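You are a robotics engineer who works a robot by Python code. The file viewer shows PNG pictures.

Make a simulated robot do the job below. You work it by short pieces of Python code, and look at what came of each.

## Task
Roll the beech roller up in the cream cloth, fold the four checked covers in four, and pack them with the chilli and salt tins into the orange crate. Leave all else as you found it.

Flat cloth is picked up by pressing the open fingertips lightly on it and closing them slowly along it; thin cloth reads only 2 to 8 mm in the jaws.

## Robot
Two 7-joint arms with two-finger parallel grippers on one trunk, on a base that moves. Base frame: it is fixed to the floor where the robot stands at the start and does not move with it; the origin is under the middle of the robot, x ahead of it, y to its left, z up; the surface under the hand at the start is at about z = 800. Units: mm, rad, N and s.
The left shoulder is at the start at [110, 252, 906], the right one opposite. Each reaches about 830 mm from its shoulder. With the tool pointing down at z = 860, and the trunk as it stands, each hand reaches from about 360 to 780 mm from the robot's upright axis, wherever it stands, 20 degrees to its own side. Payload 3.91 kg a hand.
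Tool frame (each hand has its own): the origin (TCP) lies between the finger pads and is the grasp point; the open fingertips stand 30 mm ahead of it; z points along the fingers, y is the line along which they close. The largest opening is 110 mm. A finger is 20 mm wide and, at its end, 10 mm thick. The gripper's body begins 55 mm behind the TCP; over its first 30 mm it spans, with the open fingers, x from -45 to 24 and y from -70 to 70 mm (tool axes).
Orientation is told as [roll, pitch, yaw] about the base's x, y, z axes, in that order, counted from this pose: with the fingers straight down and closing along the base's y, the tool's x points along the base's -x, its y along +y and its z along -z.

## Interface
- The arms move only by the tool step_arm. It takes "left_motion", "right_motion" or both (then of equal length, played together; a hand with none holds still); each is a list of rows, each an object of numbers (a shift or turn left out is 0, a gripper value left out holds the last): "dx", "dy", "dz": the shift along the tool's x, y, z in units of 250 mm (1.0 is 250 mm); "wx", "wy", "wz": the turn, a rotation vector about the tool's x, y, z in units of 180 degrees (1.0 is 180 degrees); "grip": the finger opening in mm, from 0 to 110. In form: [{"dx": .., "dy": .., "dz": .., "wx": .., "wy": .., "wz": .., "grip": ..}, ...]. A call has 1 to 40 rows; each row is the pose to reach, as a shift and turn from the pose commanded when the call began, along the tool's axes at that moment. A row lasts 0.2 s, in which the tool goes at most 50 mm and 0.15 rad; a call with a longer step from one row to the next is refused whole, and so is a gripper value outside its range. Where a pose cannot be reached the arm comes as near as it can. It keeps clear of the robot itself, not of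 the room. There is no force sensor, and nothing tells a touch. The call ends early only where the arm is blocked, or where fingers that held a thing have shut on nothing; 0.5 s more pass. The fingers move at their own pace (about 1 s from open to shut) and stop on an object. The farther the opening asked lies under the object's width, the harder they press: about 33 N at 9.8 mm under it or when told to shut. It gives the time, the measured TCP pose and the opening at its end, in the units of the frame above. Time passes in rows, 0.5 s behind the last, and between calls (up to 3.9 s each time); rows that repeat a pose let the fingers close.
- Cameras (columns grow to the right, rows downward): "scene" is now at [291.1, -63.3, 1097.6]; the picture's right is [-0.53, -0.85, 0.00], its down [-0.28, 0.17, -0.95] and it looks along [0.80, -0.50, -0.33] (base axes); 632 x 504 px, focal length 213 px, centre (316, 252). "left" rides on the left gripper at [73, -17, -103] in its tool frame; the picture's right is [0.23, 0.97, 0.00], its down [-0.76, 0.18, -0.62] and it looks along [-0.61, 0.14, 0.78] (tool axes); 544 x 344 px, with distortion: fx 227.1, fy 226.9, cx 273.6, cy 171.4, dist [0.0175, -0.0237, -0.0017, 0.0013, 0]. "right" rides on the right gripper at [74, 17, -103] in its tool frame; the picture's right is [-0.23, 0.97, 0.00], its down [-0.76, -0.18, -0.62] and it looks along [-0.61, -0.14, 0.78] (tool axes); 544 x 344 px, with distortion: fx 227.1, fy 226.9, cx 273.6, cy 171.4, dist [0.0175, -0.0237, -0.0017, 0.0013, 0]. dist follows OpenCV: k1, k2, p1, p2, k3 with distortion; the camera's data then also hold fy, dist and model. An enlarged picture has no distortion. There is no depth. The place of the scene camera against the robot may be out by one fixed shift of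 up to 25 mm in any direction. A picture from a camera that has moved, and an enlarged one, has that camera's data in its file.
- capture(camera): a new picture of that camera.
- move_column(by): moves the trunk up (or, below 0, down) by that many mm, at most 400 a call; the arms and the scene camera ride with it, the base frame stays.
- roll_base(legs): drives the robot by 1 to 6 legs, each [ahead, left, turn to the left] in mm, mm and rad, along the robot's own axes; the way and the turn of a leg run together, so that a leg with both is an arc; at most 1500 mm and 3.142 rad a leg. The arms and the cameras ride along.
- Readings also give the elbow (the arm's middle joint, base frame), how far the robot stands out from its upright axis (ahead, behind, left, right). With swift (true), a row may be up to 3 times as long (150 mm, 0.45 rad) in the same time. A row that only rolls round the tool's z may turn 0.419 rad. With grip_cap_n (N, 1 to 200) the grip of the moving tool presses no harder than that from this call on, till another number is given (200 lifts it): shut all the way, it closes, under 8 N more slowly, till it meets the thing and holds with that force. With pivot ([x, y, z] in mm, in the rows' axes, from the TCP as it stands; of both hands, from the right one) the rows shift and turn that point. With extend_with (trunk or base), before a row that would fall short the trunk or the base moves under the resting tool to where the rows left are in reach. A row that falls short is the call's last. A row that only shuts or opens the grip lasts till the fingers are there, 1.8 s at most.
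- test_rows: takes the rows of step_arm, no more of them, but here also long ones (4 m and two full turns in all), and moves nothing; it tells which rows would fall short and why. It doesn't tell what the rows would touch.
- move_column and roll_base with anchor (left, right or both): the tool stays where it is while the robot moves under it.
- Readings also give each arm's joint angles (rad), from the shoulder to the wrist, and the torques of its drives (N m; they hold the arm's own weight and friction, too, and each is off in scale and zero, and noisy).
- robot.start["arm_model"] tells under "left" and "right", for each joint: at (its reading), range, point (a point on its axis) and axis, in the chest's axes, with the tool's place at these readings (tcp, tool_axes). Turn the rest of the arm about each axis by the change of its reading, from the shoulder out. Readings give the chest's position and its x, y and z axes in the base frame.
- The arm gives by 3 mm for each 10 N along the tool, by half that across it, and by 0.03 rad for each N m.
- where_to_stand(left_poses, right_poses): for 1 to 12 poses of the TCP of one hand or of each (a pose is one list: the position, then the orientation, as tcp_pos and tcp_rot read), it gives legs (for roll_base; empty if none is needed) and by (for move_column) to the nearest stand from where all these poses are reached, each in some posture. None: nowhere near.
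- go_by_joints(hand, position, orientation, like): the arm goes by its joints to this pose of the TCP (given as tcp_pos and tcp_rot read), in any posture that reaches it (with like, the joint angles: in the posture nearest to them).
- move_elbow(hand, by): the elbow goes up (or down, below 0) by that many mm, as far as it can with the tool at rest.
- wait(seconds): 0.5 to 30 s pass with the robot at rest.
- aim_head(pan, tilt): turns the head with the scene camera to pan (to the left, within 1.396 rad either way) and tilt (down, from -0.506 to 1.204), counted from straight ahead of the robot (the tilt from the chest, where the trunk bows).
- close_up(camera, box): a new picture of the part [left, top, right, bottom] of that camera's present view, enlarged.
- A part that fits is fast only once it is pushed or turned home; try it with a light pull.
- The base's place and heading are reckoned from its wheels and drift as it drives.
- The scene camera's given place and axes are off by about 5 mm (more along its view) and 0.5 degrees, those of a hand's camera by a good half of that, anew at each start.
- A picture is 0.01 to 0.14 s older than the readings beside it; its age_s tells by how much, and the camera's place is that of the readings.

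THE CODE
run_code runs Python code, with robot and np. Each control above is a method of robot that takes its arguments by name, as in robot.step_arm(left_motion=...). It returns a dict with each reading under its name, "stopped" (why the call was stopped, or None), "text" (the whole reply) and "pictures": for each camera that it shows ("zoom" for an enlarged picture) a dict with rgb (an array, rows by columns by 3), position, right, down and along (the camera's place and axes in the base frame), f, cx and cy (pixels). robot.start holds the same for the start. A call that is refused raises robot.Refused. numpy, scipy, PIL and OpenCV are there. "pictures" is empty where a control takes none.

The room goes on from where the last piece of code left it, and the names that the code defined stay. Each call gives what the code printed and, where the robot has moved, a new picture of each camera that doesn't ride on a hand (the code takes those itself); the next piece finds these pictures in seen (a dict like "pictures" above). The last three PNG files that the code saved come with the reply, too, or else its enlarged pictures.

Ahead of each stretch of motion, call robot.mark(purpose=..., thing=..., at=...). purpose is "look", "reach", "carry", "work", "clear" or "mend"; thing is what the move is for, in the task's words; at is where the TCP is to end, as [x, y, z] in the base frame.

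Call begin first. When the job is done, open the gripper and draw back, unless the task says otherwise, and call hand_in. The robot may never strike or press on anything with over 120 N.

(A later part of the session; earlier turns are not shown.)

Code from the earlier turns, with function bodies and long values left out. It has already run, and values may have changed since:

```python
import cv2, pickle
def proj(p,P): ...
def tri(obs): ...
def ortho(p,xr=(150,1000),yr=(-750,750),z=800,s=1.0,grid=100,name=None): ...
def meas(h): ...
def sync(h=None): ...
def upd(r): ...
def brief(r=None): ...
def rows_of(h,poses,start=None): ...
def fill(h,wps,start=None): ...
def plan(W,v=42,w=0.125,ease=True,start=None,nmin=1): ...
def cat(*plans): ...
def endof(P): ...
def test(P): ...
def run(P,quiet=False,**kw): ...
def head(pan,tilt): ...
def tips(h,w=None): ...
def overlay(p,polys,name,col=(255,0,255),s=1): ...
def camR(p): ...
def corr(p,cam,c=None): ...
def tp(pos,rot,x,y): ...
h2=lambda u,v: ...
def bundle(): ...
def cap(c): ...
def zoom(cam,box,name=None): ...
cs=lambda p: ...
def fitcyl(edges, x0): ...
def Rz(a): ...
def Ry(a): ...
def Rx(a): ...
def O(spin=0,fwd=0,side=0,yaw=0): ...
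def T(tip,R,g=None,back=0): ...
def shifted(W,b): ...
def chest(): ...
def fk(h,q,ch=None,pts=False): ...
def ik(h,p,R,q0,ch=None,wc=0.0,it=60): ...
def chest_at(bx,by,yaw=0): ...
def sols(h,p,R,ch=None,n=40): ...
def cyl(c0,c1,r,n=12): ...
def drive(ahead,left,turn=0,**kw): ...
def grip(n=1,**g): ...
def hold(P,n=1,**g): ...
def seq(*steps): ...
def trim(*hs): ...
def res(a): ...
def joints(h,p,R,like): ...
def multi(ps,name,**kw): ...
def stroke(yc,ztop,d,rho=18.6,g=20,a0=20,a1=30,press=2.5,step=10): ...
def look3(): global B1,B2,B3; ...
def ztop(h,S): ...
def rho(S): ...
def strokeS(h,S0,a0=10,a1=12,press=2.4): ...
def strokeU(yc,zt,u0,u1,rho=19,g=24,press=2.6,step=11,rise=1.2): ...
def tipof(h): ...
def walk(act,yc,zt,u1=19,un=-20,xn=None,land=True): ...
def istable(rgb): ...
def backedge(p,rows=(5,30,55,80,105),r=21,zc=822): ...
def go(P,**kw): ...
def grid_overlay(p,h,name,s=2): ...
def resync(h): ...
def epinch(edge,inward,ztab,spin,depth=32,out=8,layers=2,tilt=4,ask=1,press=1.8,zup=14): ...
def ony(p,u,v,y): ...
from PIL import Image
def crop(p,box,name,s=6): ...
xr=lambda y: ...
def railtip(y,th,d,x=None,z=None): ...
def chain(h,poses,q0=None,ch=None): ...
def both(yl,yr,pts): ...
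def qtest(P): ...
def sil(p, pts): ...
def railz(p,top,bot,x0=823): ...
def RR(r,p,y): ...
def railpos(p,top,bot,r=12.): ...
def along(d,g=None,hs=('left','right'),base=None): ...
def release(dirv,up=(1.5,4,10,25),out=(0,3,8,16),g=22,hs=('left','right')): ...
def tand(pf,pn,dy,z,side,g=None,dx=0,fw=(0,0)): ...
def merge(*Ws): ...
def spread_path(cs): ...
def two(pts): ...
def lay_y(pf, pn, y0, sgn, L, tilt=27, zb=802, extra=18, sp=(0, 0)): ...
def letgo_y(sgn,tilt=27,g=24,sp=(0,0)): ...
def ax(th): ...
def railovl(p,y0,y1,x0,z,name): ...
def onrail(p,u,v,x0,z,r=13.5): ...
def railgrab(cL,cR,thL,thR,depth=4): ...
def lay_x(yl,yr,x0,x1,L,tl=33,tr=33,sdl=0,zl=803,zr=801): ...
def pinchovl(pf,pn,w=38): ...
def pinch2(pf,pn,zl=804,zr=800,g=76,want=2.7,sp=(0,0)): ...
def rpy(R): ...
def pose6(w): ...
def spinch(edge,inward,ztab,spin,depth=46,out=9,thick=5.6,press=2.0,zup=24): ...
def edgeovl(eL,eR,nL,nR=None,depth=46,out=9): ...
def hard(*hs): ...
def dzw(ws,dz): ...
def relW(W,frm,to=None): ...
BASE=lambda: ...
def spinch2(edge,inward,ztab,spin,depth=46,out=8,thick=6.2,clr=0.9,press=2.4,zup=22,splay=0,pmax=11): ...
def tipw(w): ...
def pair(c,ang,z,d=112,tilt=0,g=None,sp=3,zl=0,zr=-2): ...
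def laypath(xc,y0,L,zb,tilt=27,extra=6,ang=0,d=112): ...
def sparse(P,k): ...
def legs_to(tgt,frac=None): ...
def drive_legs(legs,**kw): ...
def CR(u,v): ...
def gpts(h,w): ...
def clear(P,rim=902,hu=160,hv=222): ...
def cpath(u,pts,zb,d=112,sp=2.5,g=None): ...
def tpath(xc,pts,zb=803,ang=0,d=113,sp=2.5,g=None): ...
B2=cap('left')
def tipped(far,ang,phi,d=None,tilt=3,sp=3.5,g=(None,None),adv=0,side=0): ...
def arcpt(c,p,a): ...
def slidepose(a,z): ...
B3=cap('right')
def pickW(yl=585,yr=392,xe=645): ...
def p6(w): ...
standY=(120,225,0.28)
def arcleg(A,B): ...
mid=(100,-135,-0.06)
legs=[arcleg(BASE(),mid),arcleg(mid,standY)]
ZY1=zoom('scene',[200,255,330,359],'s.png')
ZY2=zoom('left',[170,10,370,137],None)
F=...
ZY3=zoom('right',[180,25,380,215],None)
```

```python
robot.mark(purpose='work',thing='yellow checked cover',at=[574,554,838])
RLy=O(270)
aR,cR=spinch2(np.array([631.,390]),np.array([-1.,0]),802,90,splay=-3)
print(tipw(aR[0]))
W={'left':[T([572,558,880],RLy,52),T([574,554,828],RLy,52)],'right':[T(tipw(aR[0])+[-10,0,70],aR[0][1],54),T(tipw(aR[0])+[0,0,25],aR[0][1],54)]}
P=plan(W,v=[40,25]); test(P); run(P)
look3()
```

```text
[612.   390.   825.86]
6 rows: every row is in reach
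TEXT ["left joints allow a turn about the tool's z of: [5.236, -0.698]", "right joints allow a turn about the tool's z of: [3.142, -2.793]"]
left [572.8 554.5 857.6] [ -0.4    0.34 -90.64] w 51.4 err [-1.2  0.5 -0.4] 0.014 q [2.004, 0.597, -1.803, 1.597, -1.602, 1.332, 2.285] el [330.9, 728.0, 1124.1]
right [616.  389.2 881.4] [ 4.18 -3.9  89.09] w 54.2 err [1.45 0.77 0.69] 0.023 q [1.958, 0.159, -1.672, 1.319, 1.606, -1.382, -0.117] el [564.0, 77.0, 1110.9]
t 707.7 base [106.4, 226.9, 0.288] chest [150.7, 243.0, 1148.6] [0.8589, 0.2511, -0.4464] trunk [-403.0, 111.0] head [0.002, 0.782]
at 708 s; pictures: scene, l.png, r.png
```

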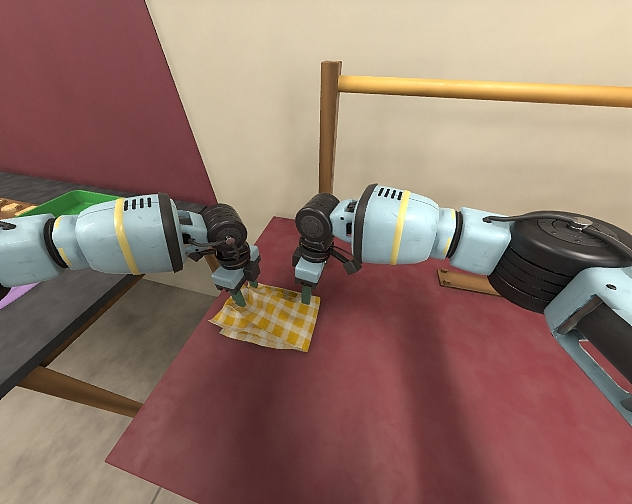

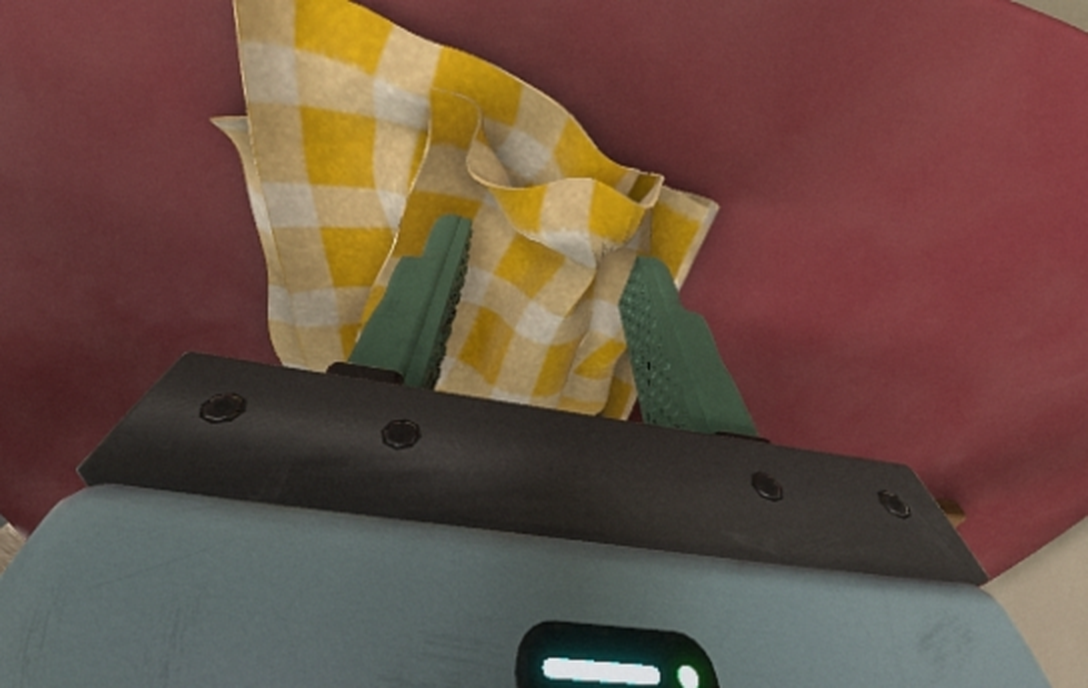

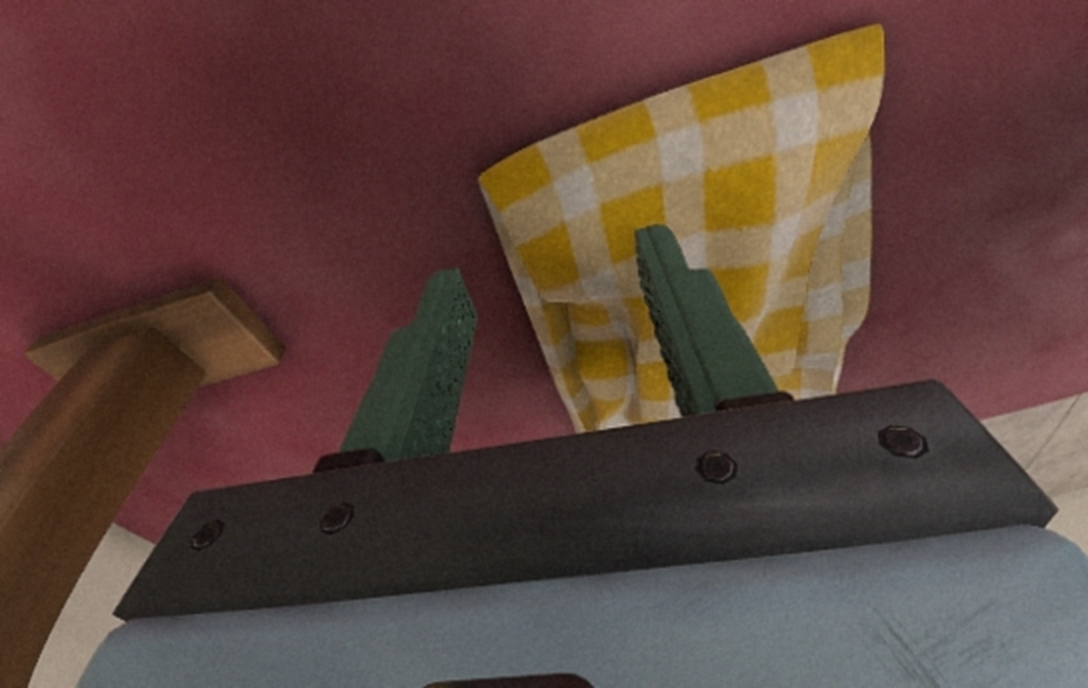

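```python
hard('left','right')
print(tipof('left'),tipof('right'))
def footovl(p,spots,name,s=2):
    im=cv2.resize(p['rgb'],None,fx=s,fy=s,interpolation=cv2.INTER_CUBIC).copy()
    for (x0,x1,y0,y1,z) in spots:
        q=np.array([proj(p,np.array(c,float)) for c in [(x0,y0,z),(x1,y0,z),(x1,y1,z),(x0,y1,z)]]).reshape(-1,2)[:,:2]*s
        cv2.polylines(im,[q.astype(np.int32)],True,(0,0,255),1)
    Image.fromarray(im).save(name)
ZY4=zoom('left',[160,10,400,162],None)
sp_=[(538,548,544,564,812),(600,610,544,564,812)]
footovl(ZY4,sp_,'zl.png')
ZY5=zoom('scene',[200,255,330,359],None); footovl(ZY5,sp_,'s.png',1.5)
ortho(B2,(440,660),(460,640),z=812,s=4,grid=20,name='o1.png')
```

```text
[572.59 554.68 827.6 ] [613.84 391.27 851.55]
at 708 s; pictures: zl.png, s.png, o1.png
```

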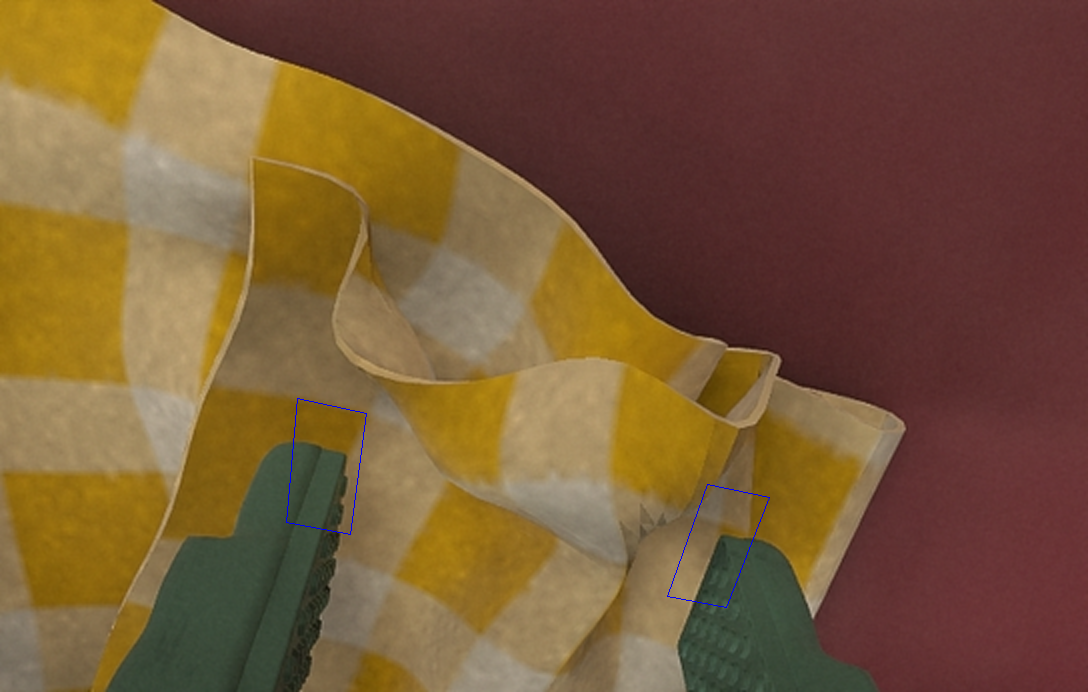

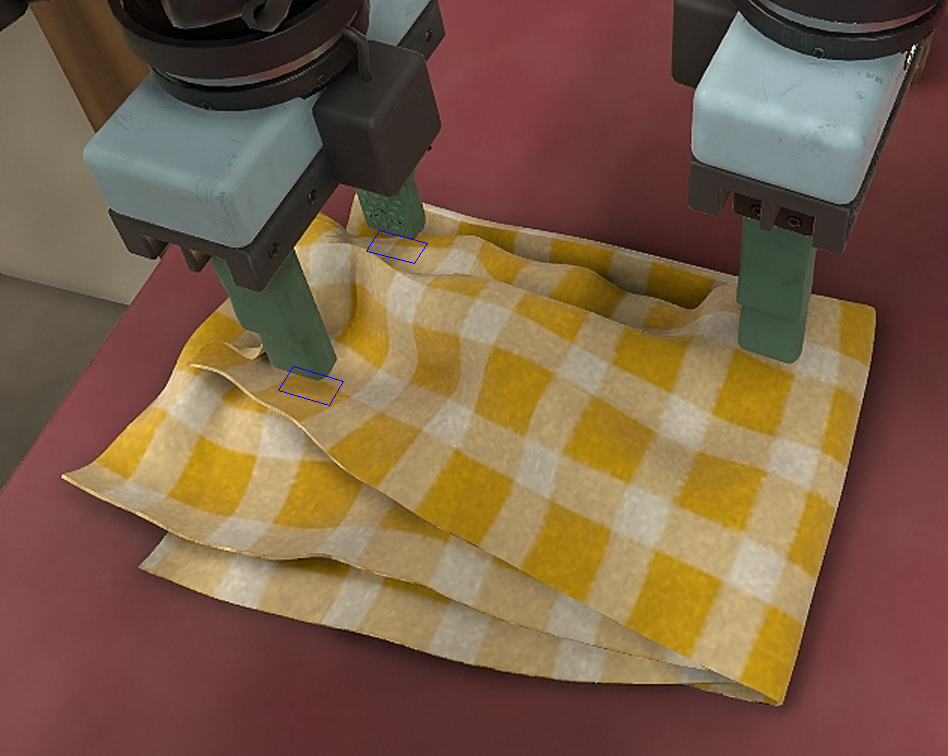

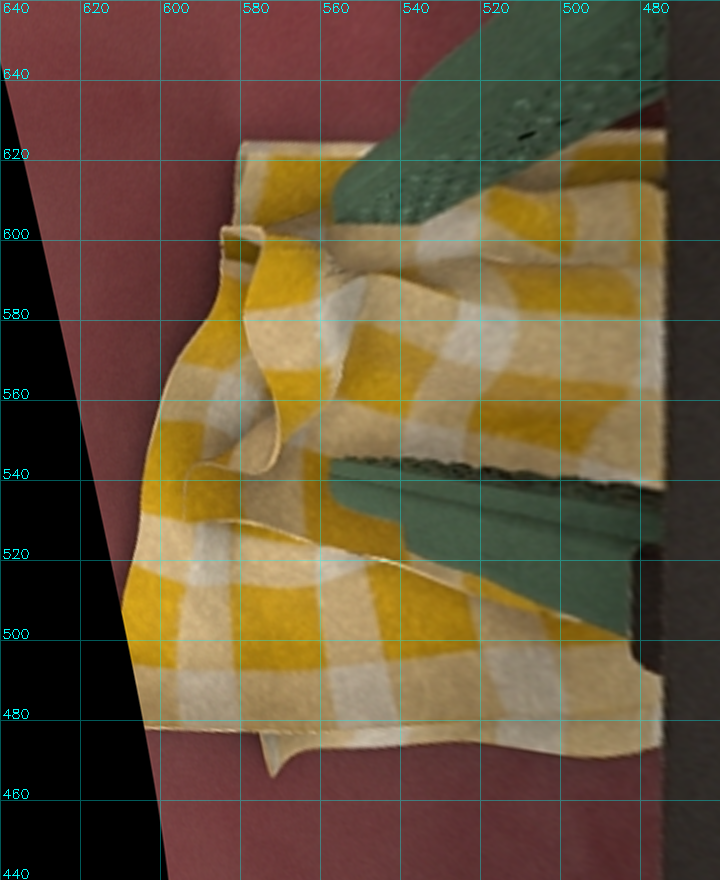

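```python
W={'left':[T([572,554,815],RLy,52),T([572,554,808],RLy,52)],'right':[T(tipw(aR[0])+[0,0,12],aR[0][1],54),T(tipw(aR[0])+[0,0,5],aR[0][1],54)]}
P=plan(W,v=[10,5]); run(P)
look3()
```

```text
TEXT ["left joints allow a turn about the tool's z of: [5.236, -0.698]", "right joints allow a turn about the tool's z of: [3.142, -2.793]"]
left [571.8 553.5 839.7] [ -0.11  -0.23 -90.01] w 51.2 err [-0.2 -0.5  1.7] 0.004 q [1.983, 0.59, -1.833, 1.585, -1.613, 1.283, 2.292] el [332.0, 726.0, 1117.9]
right [614.  388.4 860.8] [ 5.04 -3.09 89.5 ] w 54.2 err [-0.55 -0.03  0.09] 0.005 q [1.92, 0.145, -1.686, 1.288, 1.595, -1.374, -0.141] el [561.3, 82.2, 1100.0]
t 708.9 base [106.4, 226.9, 0.288] chest [150.3, 243.1, 1149.4] [0.8595, 0.2513, -0.4451] trunk [-403.0, 111.0] head [0.002, 0.782]
at 709 s; pictures: scene, l.png, r.png
```

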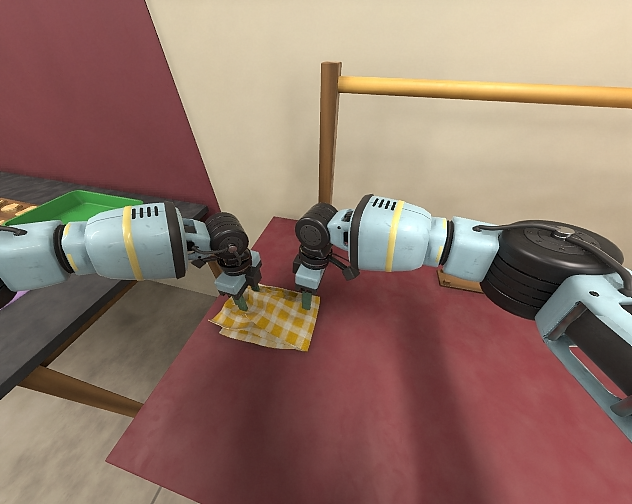

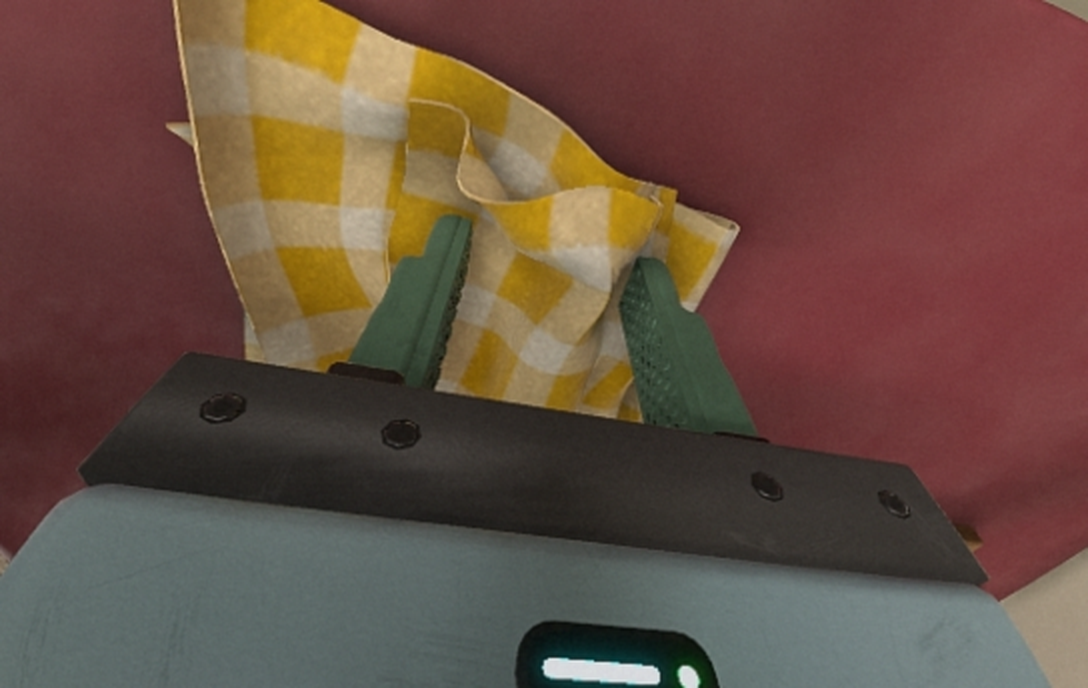

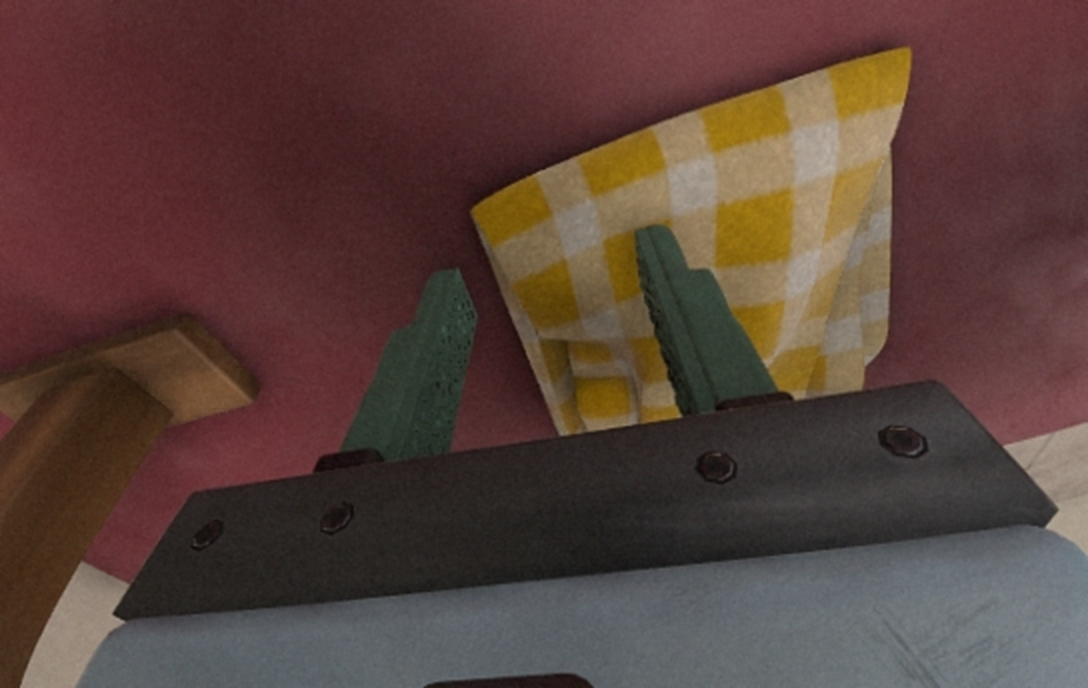

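```python
rows_=[T([572-(g-52)/2,554,808.3],RLy,g) for g in (58,64,70,76,82)]
P={'left':rows_}
run(P)
look3()
```

```text
TEXT ["left joints allow a turn about the tool's z of: [5.236, -0.698]"]
left [557.4 553.1 839.8] [  0.11  -0.11 -90.01] w 81.6 err [ 0.4 -0.9  1.5] 0.003 q [1.986, 0.625, -1.84, 1.656, -1.635, 1.278, 2.334] el [324.1, 735.3, 1118.9]
right [614.2 388.2 861. ] [ 5.04 -3.09 89.5 ] w 54.2 err [-0.35 -0.23  0.29] 0.005 q [1.92, 0.145, -1.684, 1.288, 1.595, -1.374, -0.141] el [561.9, 81.0, 1100.0]
t 710.2 base [106.4, 226.9, 0.288] chest [150.5, 242.9, 1149.4] [0.8594, 0.2513, -0.4452] trunk [-403.0, 111.0] head [0.002, 0.782]
at 710 s; pictures: scene, l.png, r.png
```

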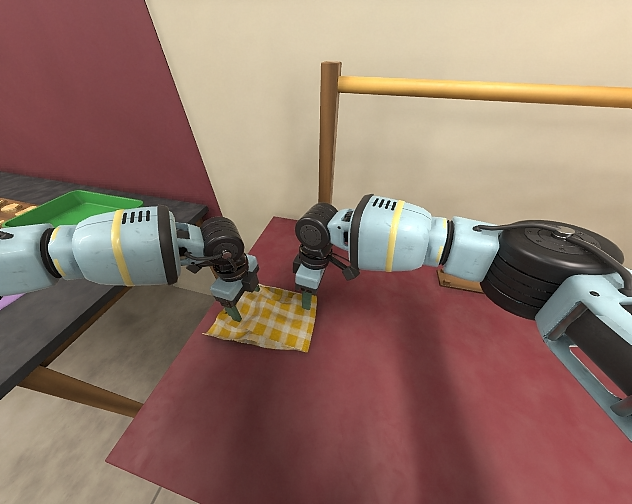

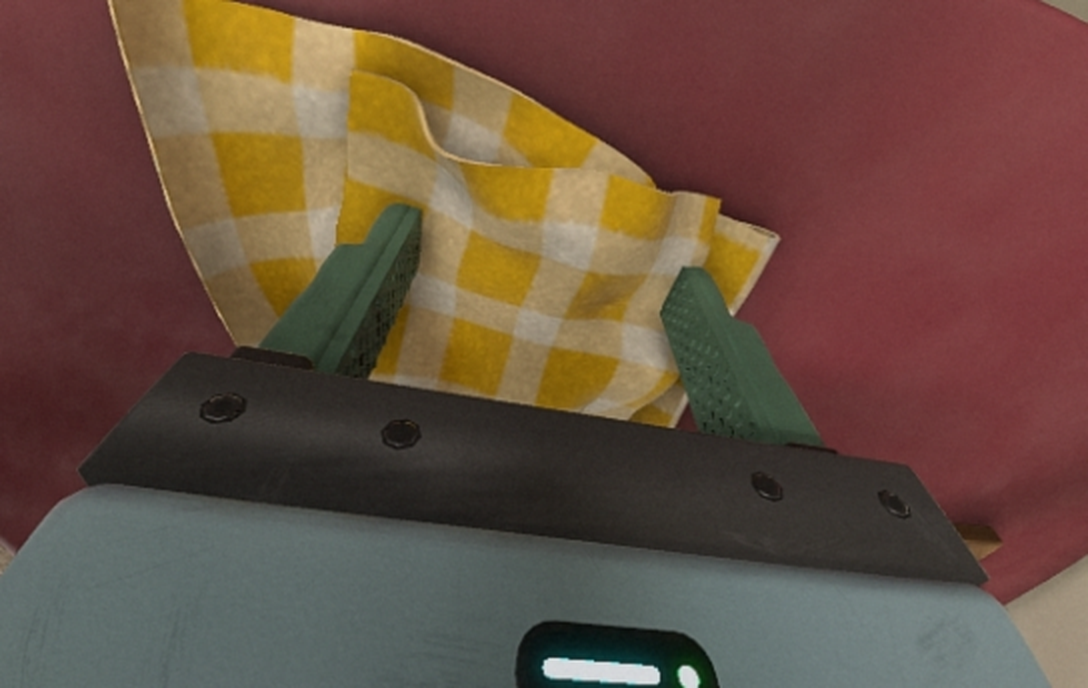

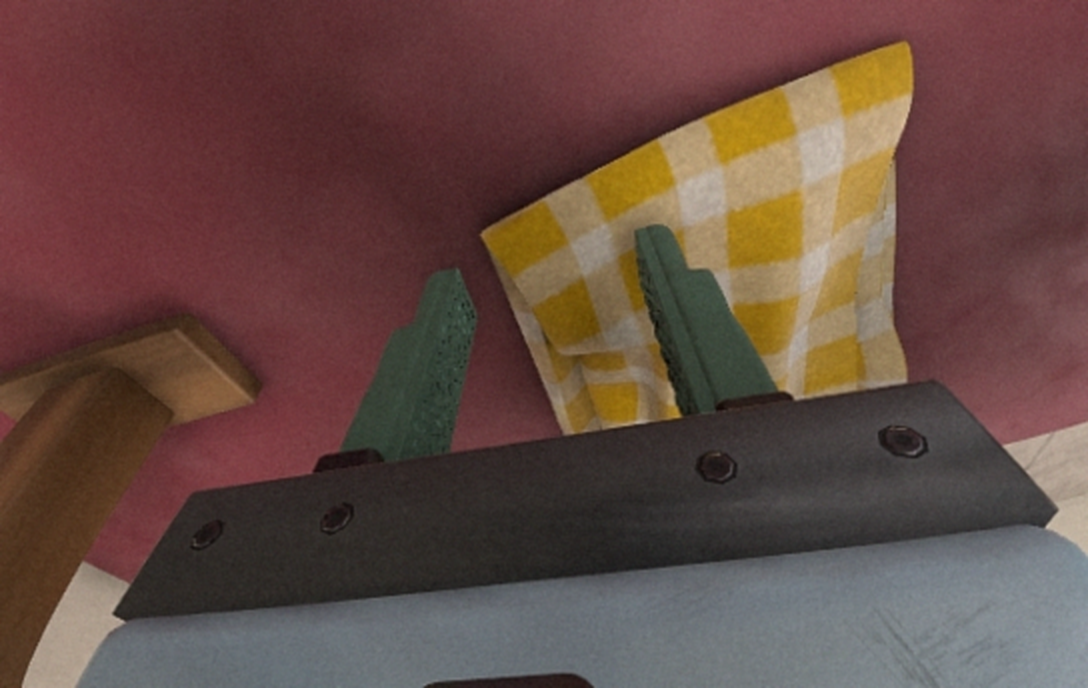

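```python
ZY5=zoom('scene',[190,255,330,367],None); Image.fromarray(ZY5['rgb']).resize((948,756),Image.LANCZOS).save('s.png')
ortho(B2,(420,660),(440,640),z=810,s=4,grid=20,name='o1.png')
ortho(ZY5,(420,680),(340,660),z=810,s=3,grid=50,name='o2.png')
```

```text
at 710 s; pictures: s.png, o1.png, o2.png
```

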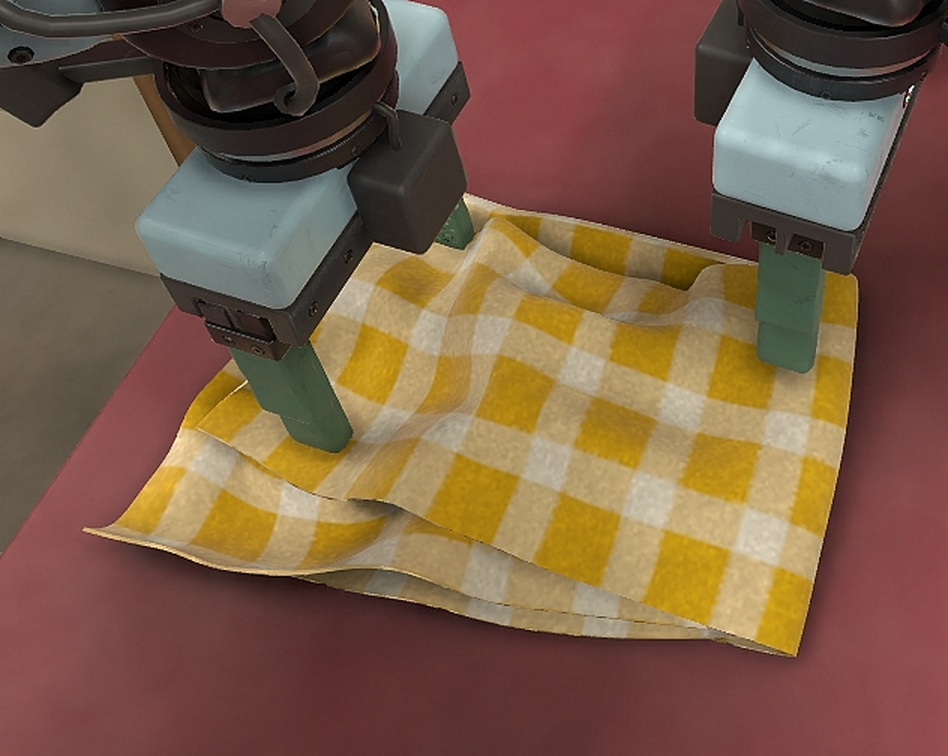

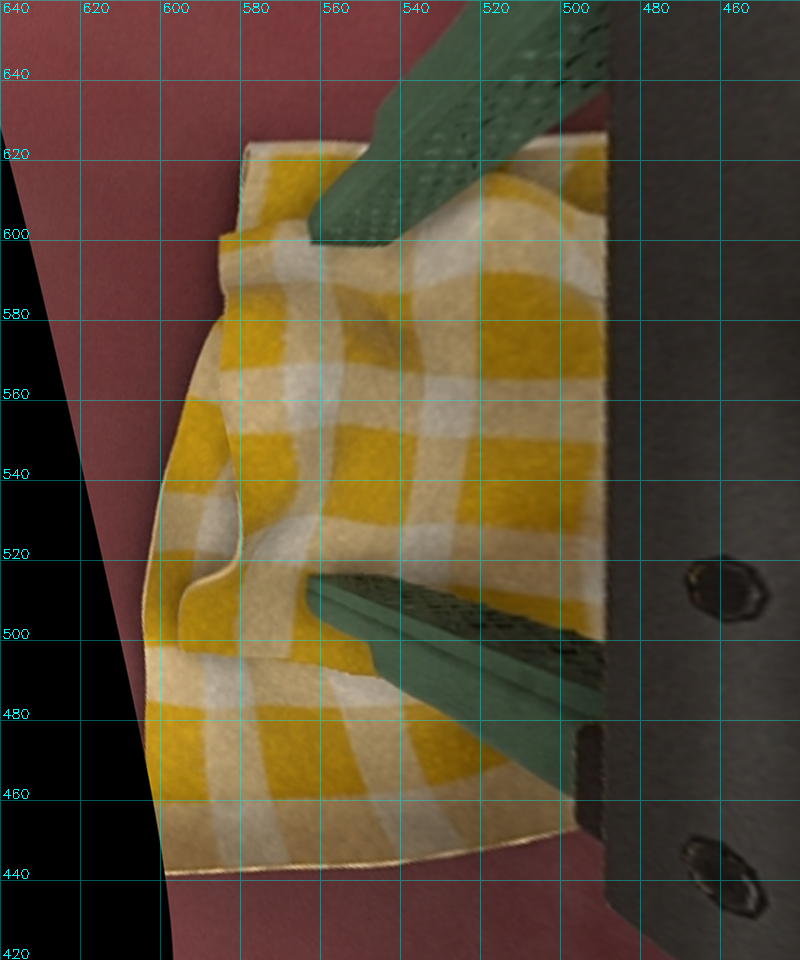

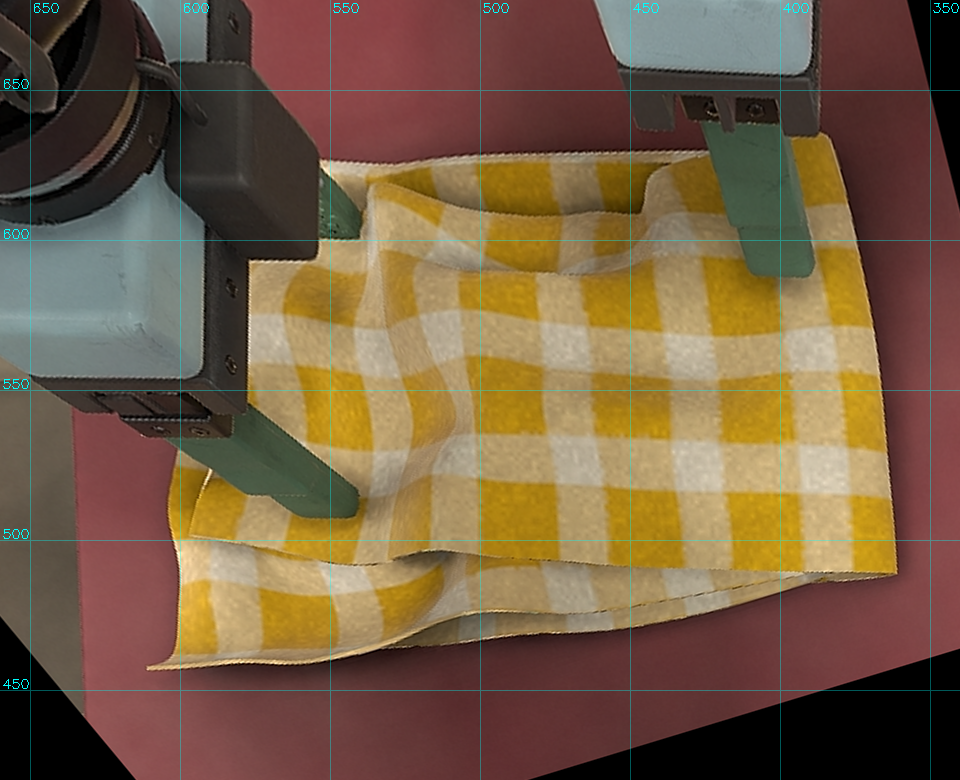

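```python
rows_=[T([572-(g-52)/2,554,808.7],RLy,g) for g in (87,92,97)]
run({'left':rows_})
look3()
ortho(B2,(420,660),(440,640),z=810,s=4,grid=20,name='o1.png')
```

```text
TEXT ["left joints allow a turn about the tool's z of: [5.236, -0.698]"]
left [549.8 553.6 839.2] [  0.11  -0.11 -90.01] w 97.0 err [ 0.3 -0.4  0.5] 0.003 q [1.986, 0.642, -1.841, 1.689, -1.644, 1.278, 2.349] el [318.8, 739.0, 1119.0]
right [614.2 388.2 861.1] [ 5.04 -3.09 89.5 ] w 54.2 err [-0.35 -0.23  0.39] 0.005 q [1.92, 0.145, -1.684, 1.288, 1.595, -1.374, -0.141] el [561.9, 81.0, 1100.0]
t 711.1 base [106.4, 226.9, 0.288] chest [150.5, 242.9, 1149.4] [0.8594, 0.2513, -0.4452] trunk [-403.0, 111.0] head [0.002, 0.782]
at 711 s; pictures: scene, l.png, r.png, o1.png
```

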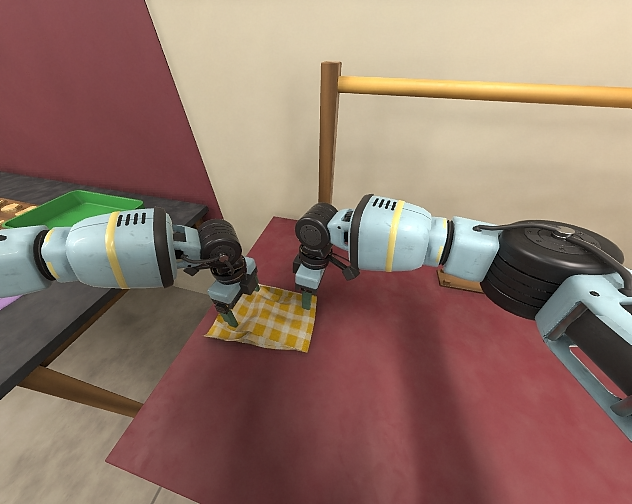

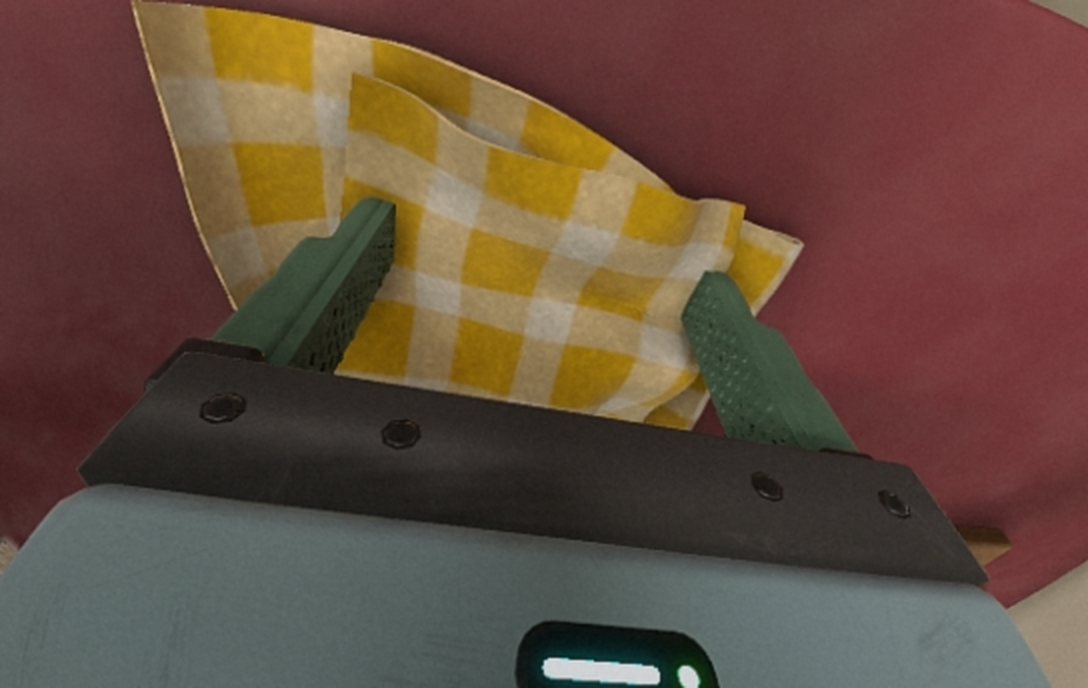

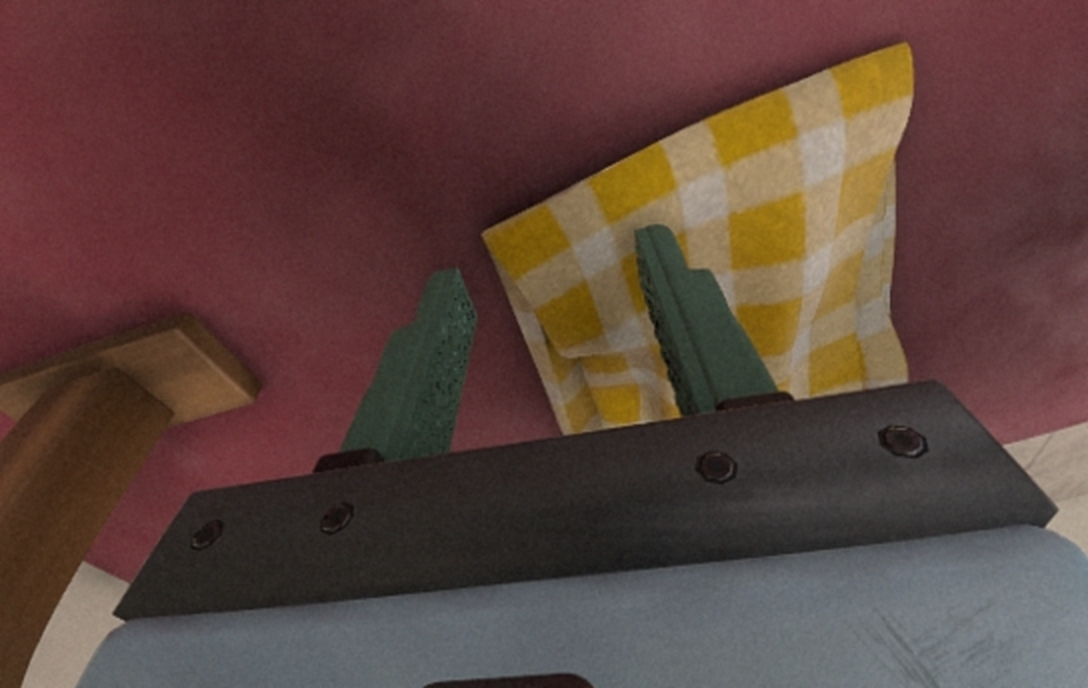

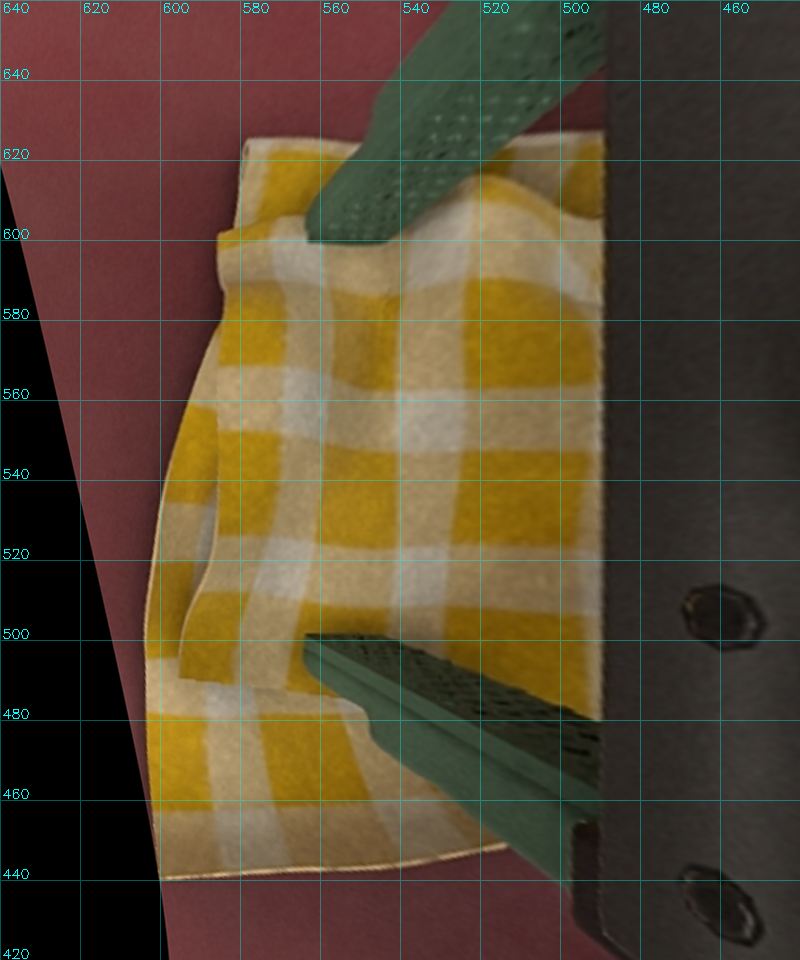

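```python
robot.mark(purpose='reach',thing='yellow checked cover',at=[606,543,834])
aL,cL=spinch2(np.array([625.,543]),np.array([-1.,0]),803,270,splay=3)
aR,cR=spinch2(np.array([627.,402]),np.array([-1.,0]),802,90,splay=-3)
W={'left':[T([551,554,826],RLy,97),T(tipw(aL[0])+[-15,3,14],aL[0][1],70),T(tipw(aL[0])+[0,0,8],aL[0][1],54)],
   'right':[T(tipw(aR[0])+[2,-8,8],aR[0][1],54),T(tipw(aR[0])+[0,-3,8],aR[0][1],54),T(tipw(aR[0])+[0,0,8],aR[0][1],54)]}
P=plan(W,v=[14,25,15]); test(P); run(P)
look3()
ZY5=zoom('scene',[190,255,330,367],None); Image.fromarray(ZY5['rgb']).resize((948,756),Image.LANCZOS).save('s.png')
ortho(B2,(420,680),(420,640),z=810,s=4,grid=20,name='o1.png')
ortho(B3,(420,680),(340,560),z=810,s=4,grid=20,name='o2.png')
```

```text
6 rows: every row is in reach
TEXT ["left joints allow a turn about the tool's z of: [5.061, -0.873]", "right joints allow a turn about the tool's z of: [3.142, -2.793]"]
left [608.3 545.  865. ] [ -4.81  -3.44 -89.78] w 54.0 err [-0.25  0.43  0.29] 0.008 q [1.984, 0.475, -1.763, 1.346, -1.466, 1.391, 2.142] el [358.0, 698.0, 1120.0]
right [610.7 399.7 864.4] [ 5.04 -3.09 89.5 ] w 54.2 err [ 0.15 -0.73  0.69] 0.005 q [1.922, 0.112, -1.677, 1.26, 1.597, -1.382, -0.138] el [559.0, 92.1, 1099.9]
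t 712.6 base [106.4, 226.9, 0.288] chest [150.6, 243.1, 1149.4] [0.8593, 0.2513, -0.4454] trunk [-403.0, 111.0] head [0.002, 0.782]
at 713 s; pictures: scene, s.png, o1.png, o2.png
```

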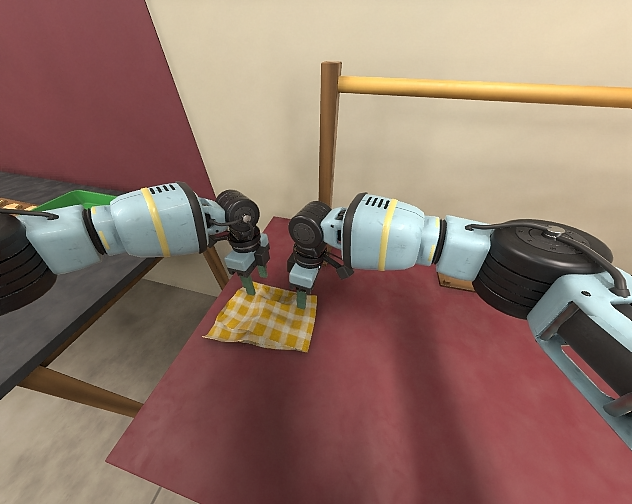

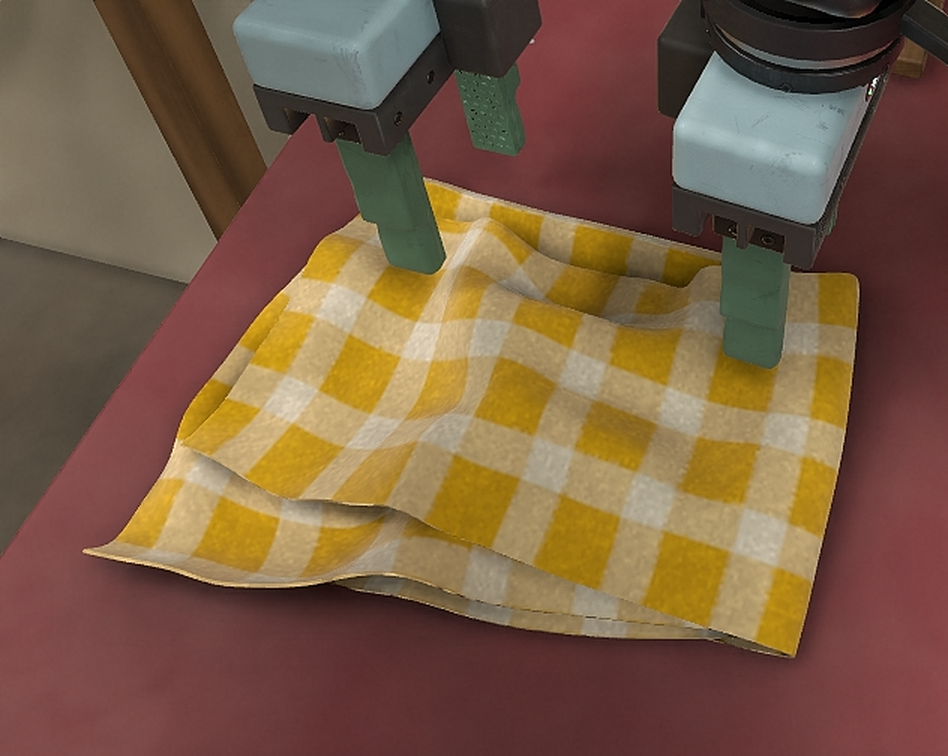

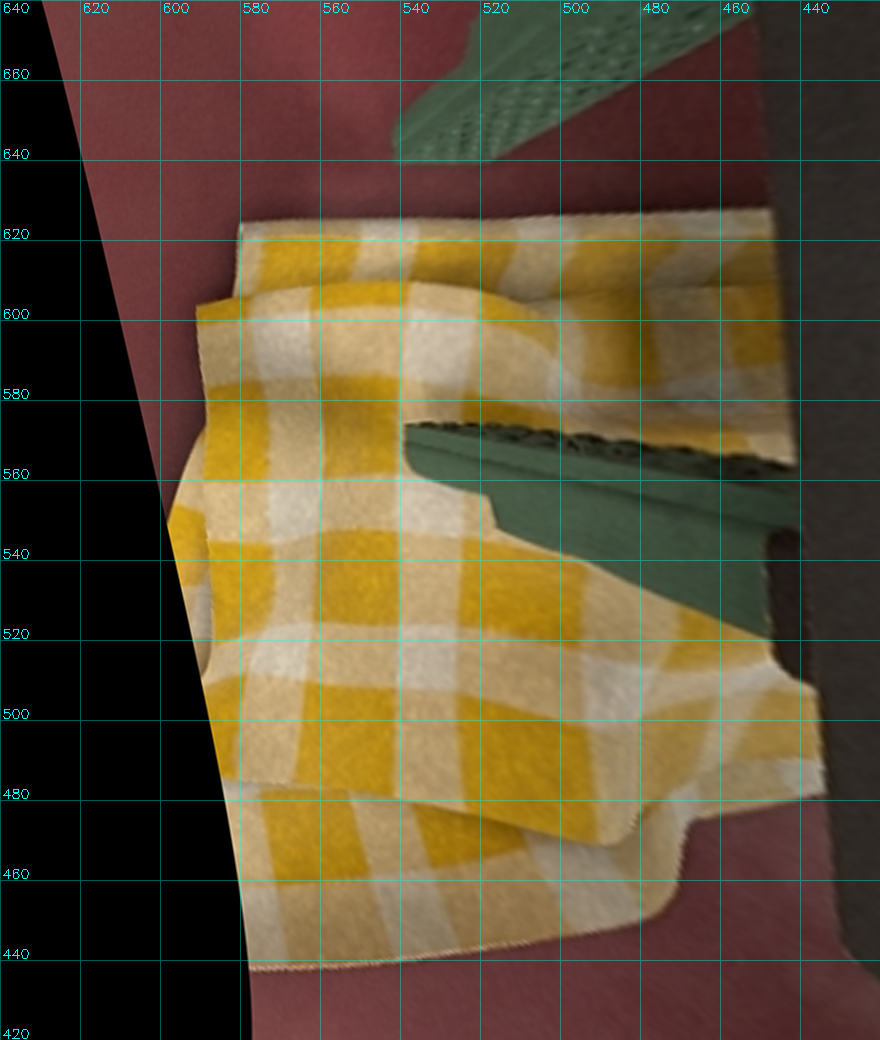

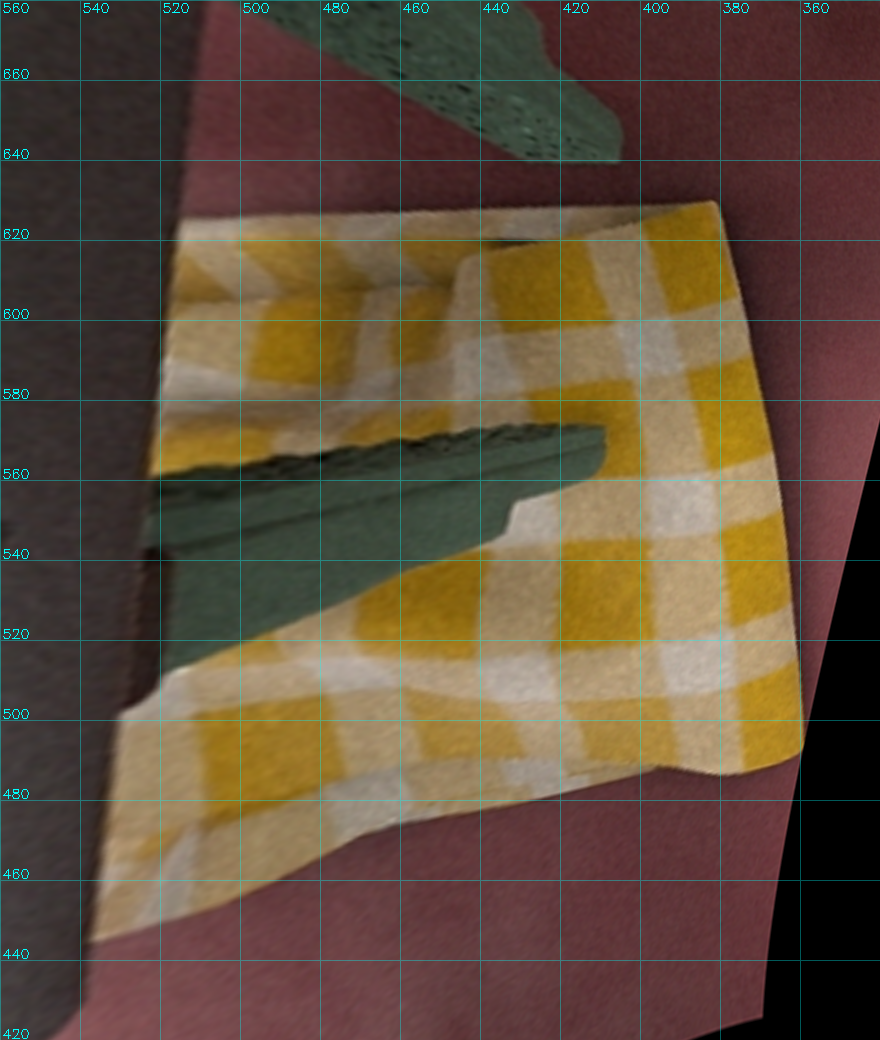

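```python
aL,cL=spinch2(np.array([625.,550]),np.array([-1.,0]),803,270,splay=3)
aR,cR=spinch2(np.array([627.5,403]),np.array([-1.,0]),802,90,splay=-3)
W={'left':aL[1:],'right':aR[1:]}
P=plan(W,v=[14,5]); run(P)
look3()
```

```text
TEXT ["left joints allow a turn about the tool's z of: [5.061, -0.873]", "right joints allow a turn about the tool's z of: [3.142, -2.793]"]
left [608.3 551.4 838.1] [ -4.41  -3.21 -89.78] w 53.6 err [-0.25 -0.17  3.39] 0.009 q [1.941, 0.471, -1.777, 1.314, -1.496, 1.347, 2.117] el [356.9, 697.0, 1106.1]
right [610.2 401.  835.9] [ 5.04 -3.09 89.38] w 54.2 err [-0.85 -0.43  2.19] 0.007 q [1.871, 0.094, -1.693, 1.218, 1.562, -1.347, -0.155] el [555.0, 97.0, 1082.9]
t 713.8 base [106.3, 226.9, 0.288] chest [149.8, 242.6, 1149.5] [0.8598, 0.2515, -0.4444] trunk [-403.0, 111.0] head [0.002, 0.782]
at 714 s; pictures: scene, l.png, r.png
```

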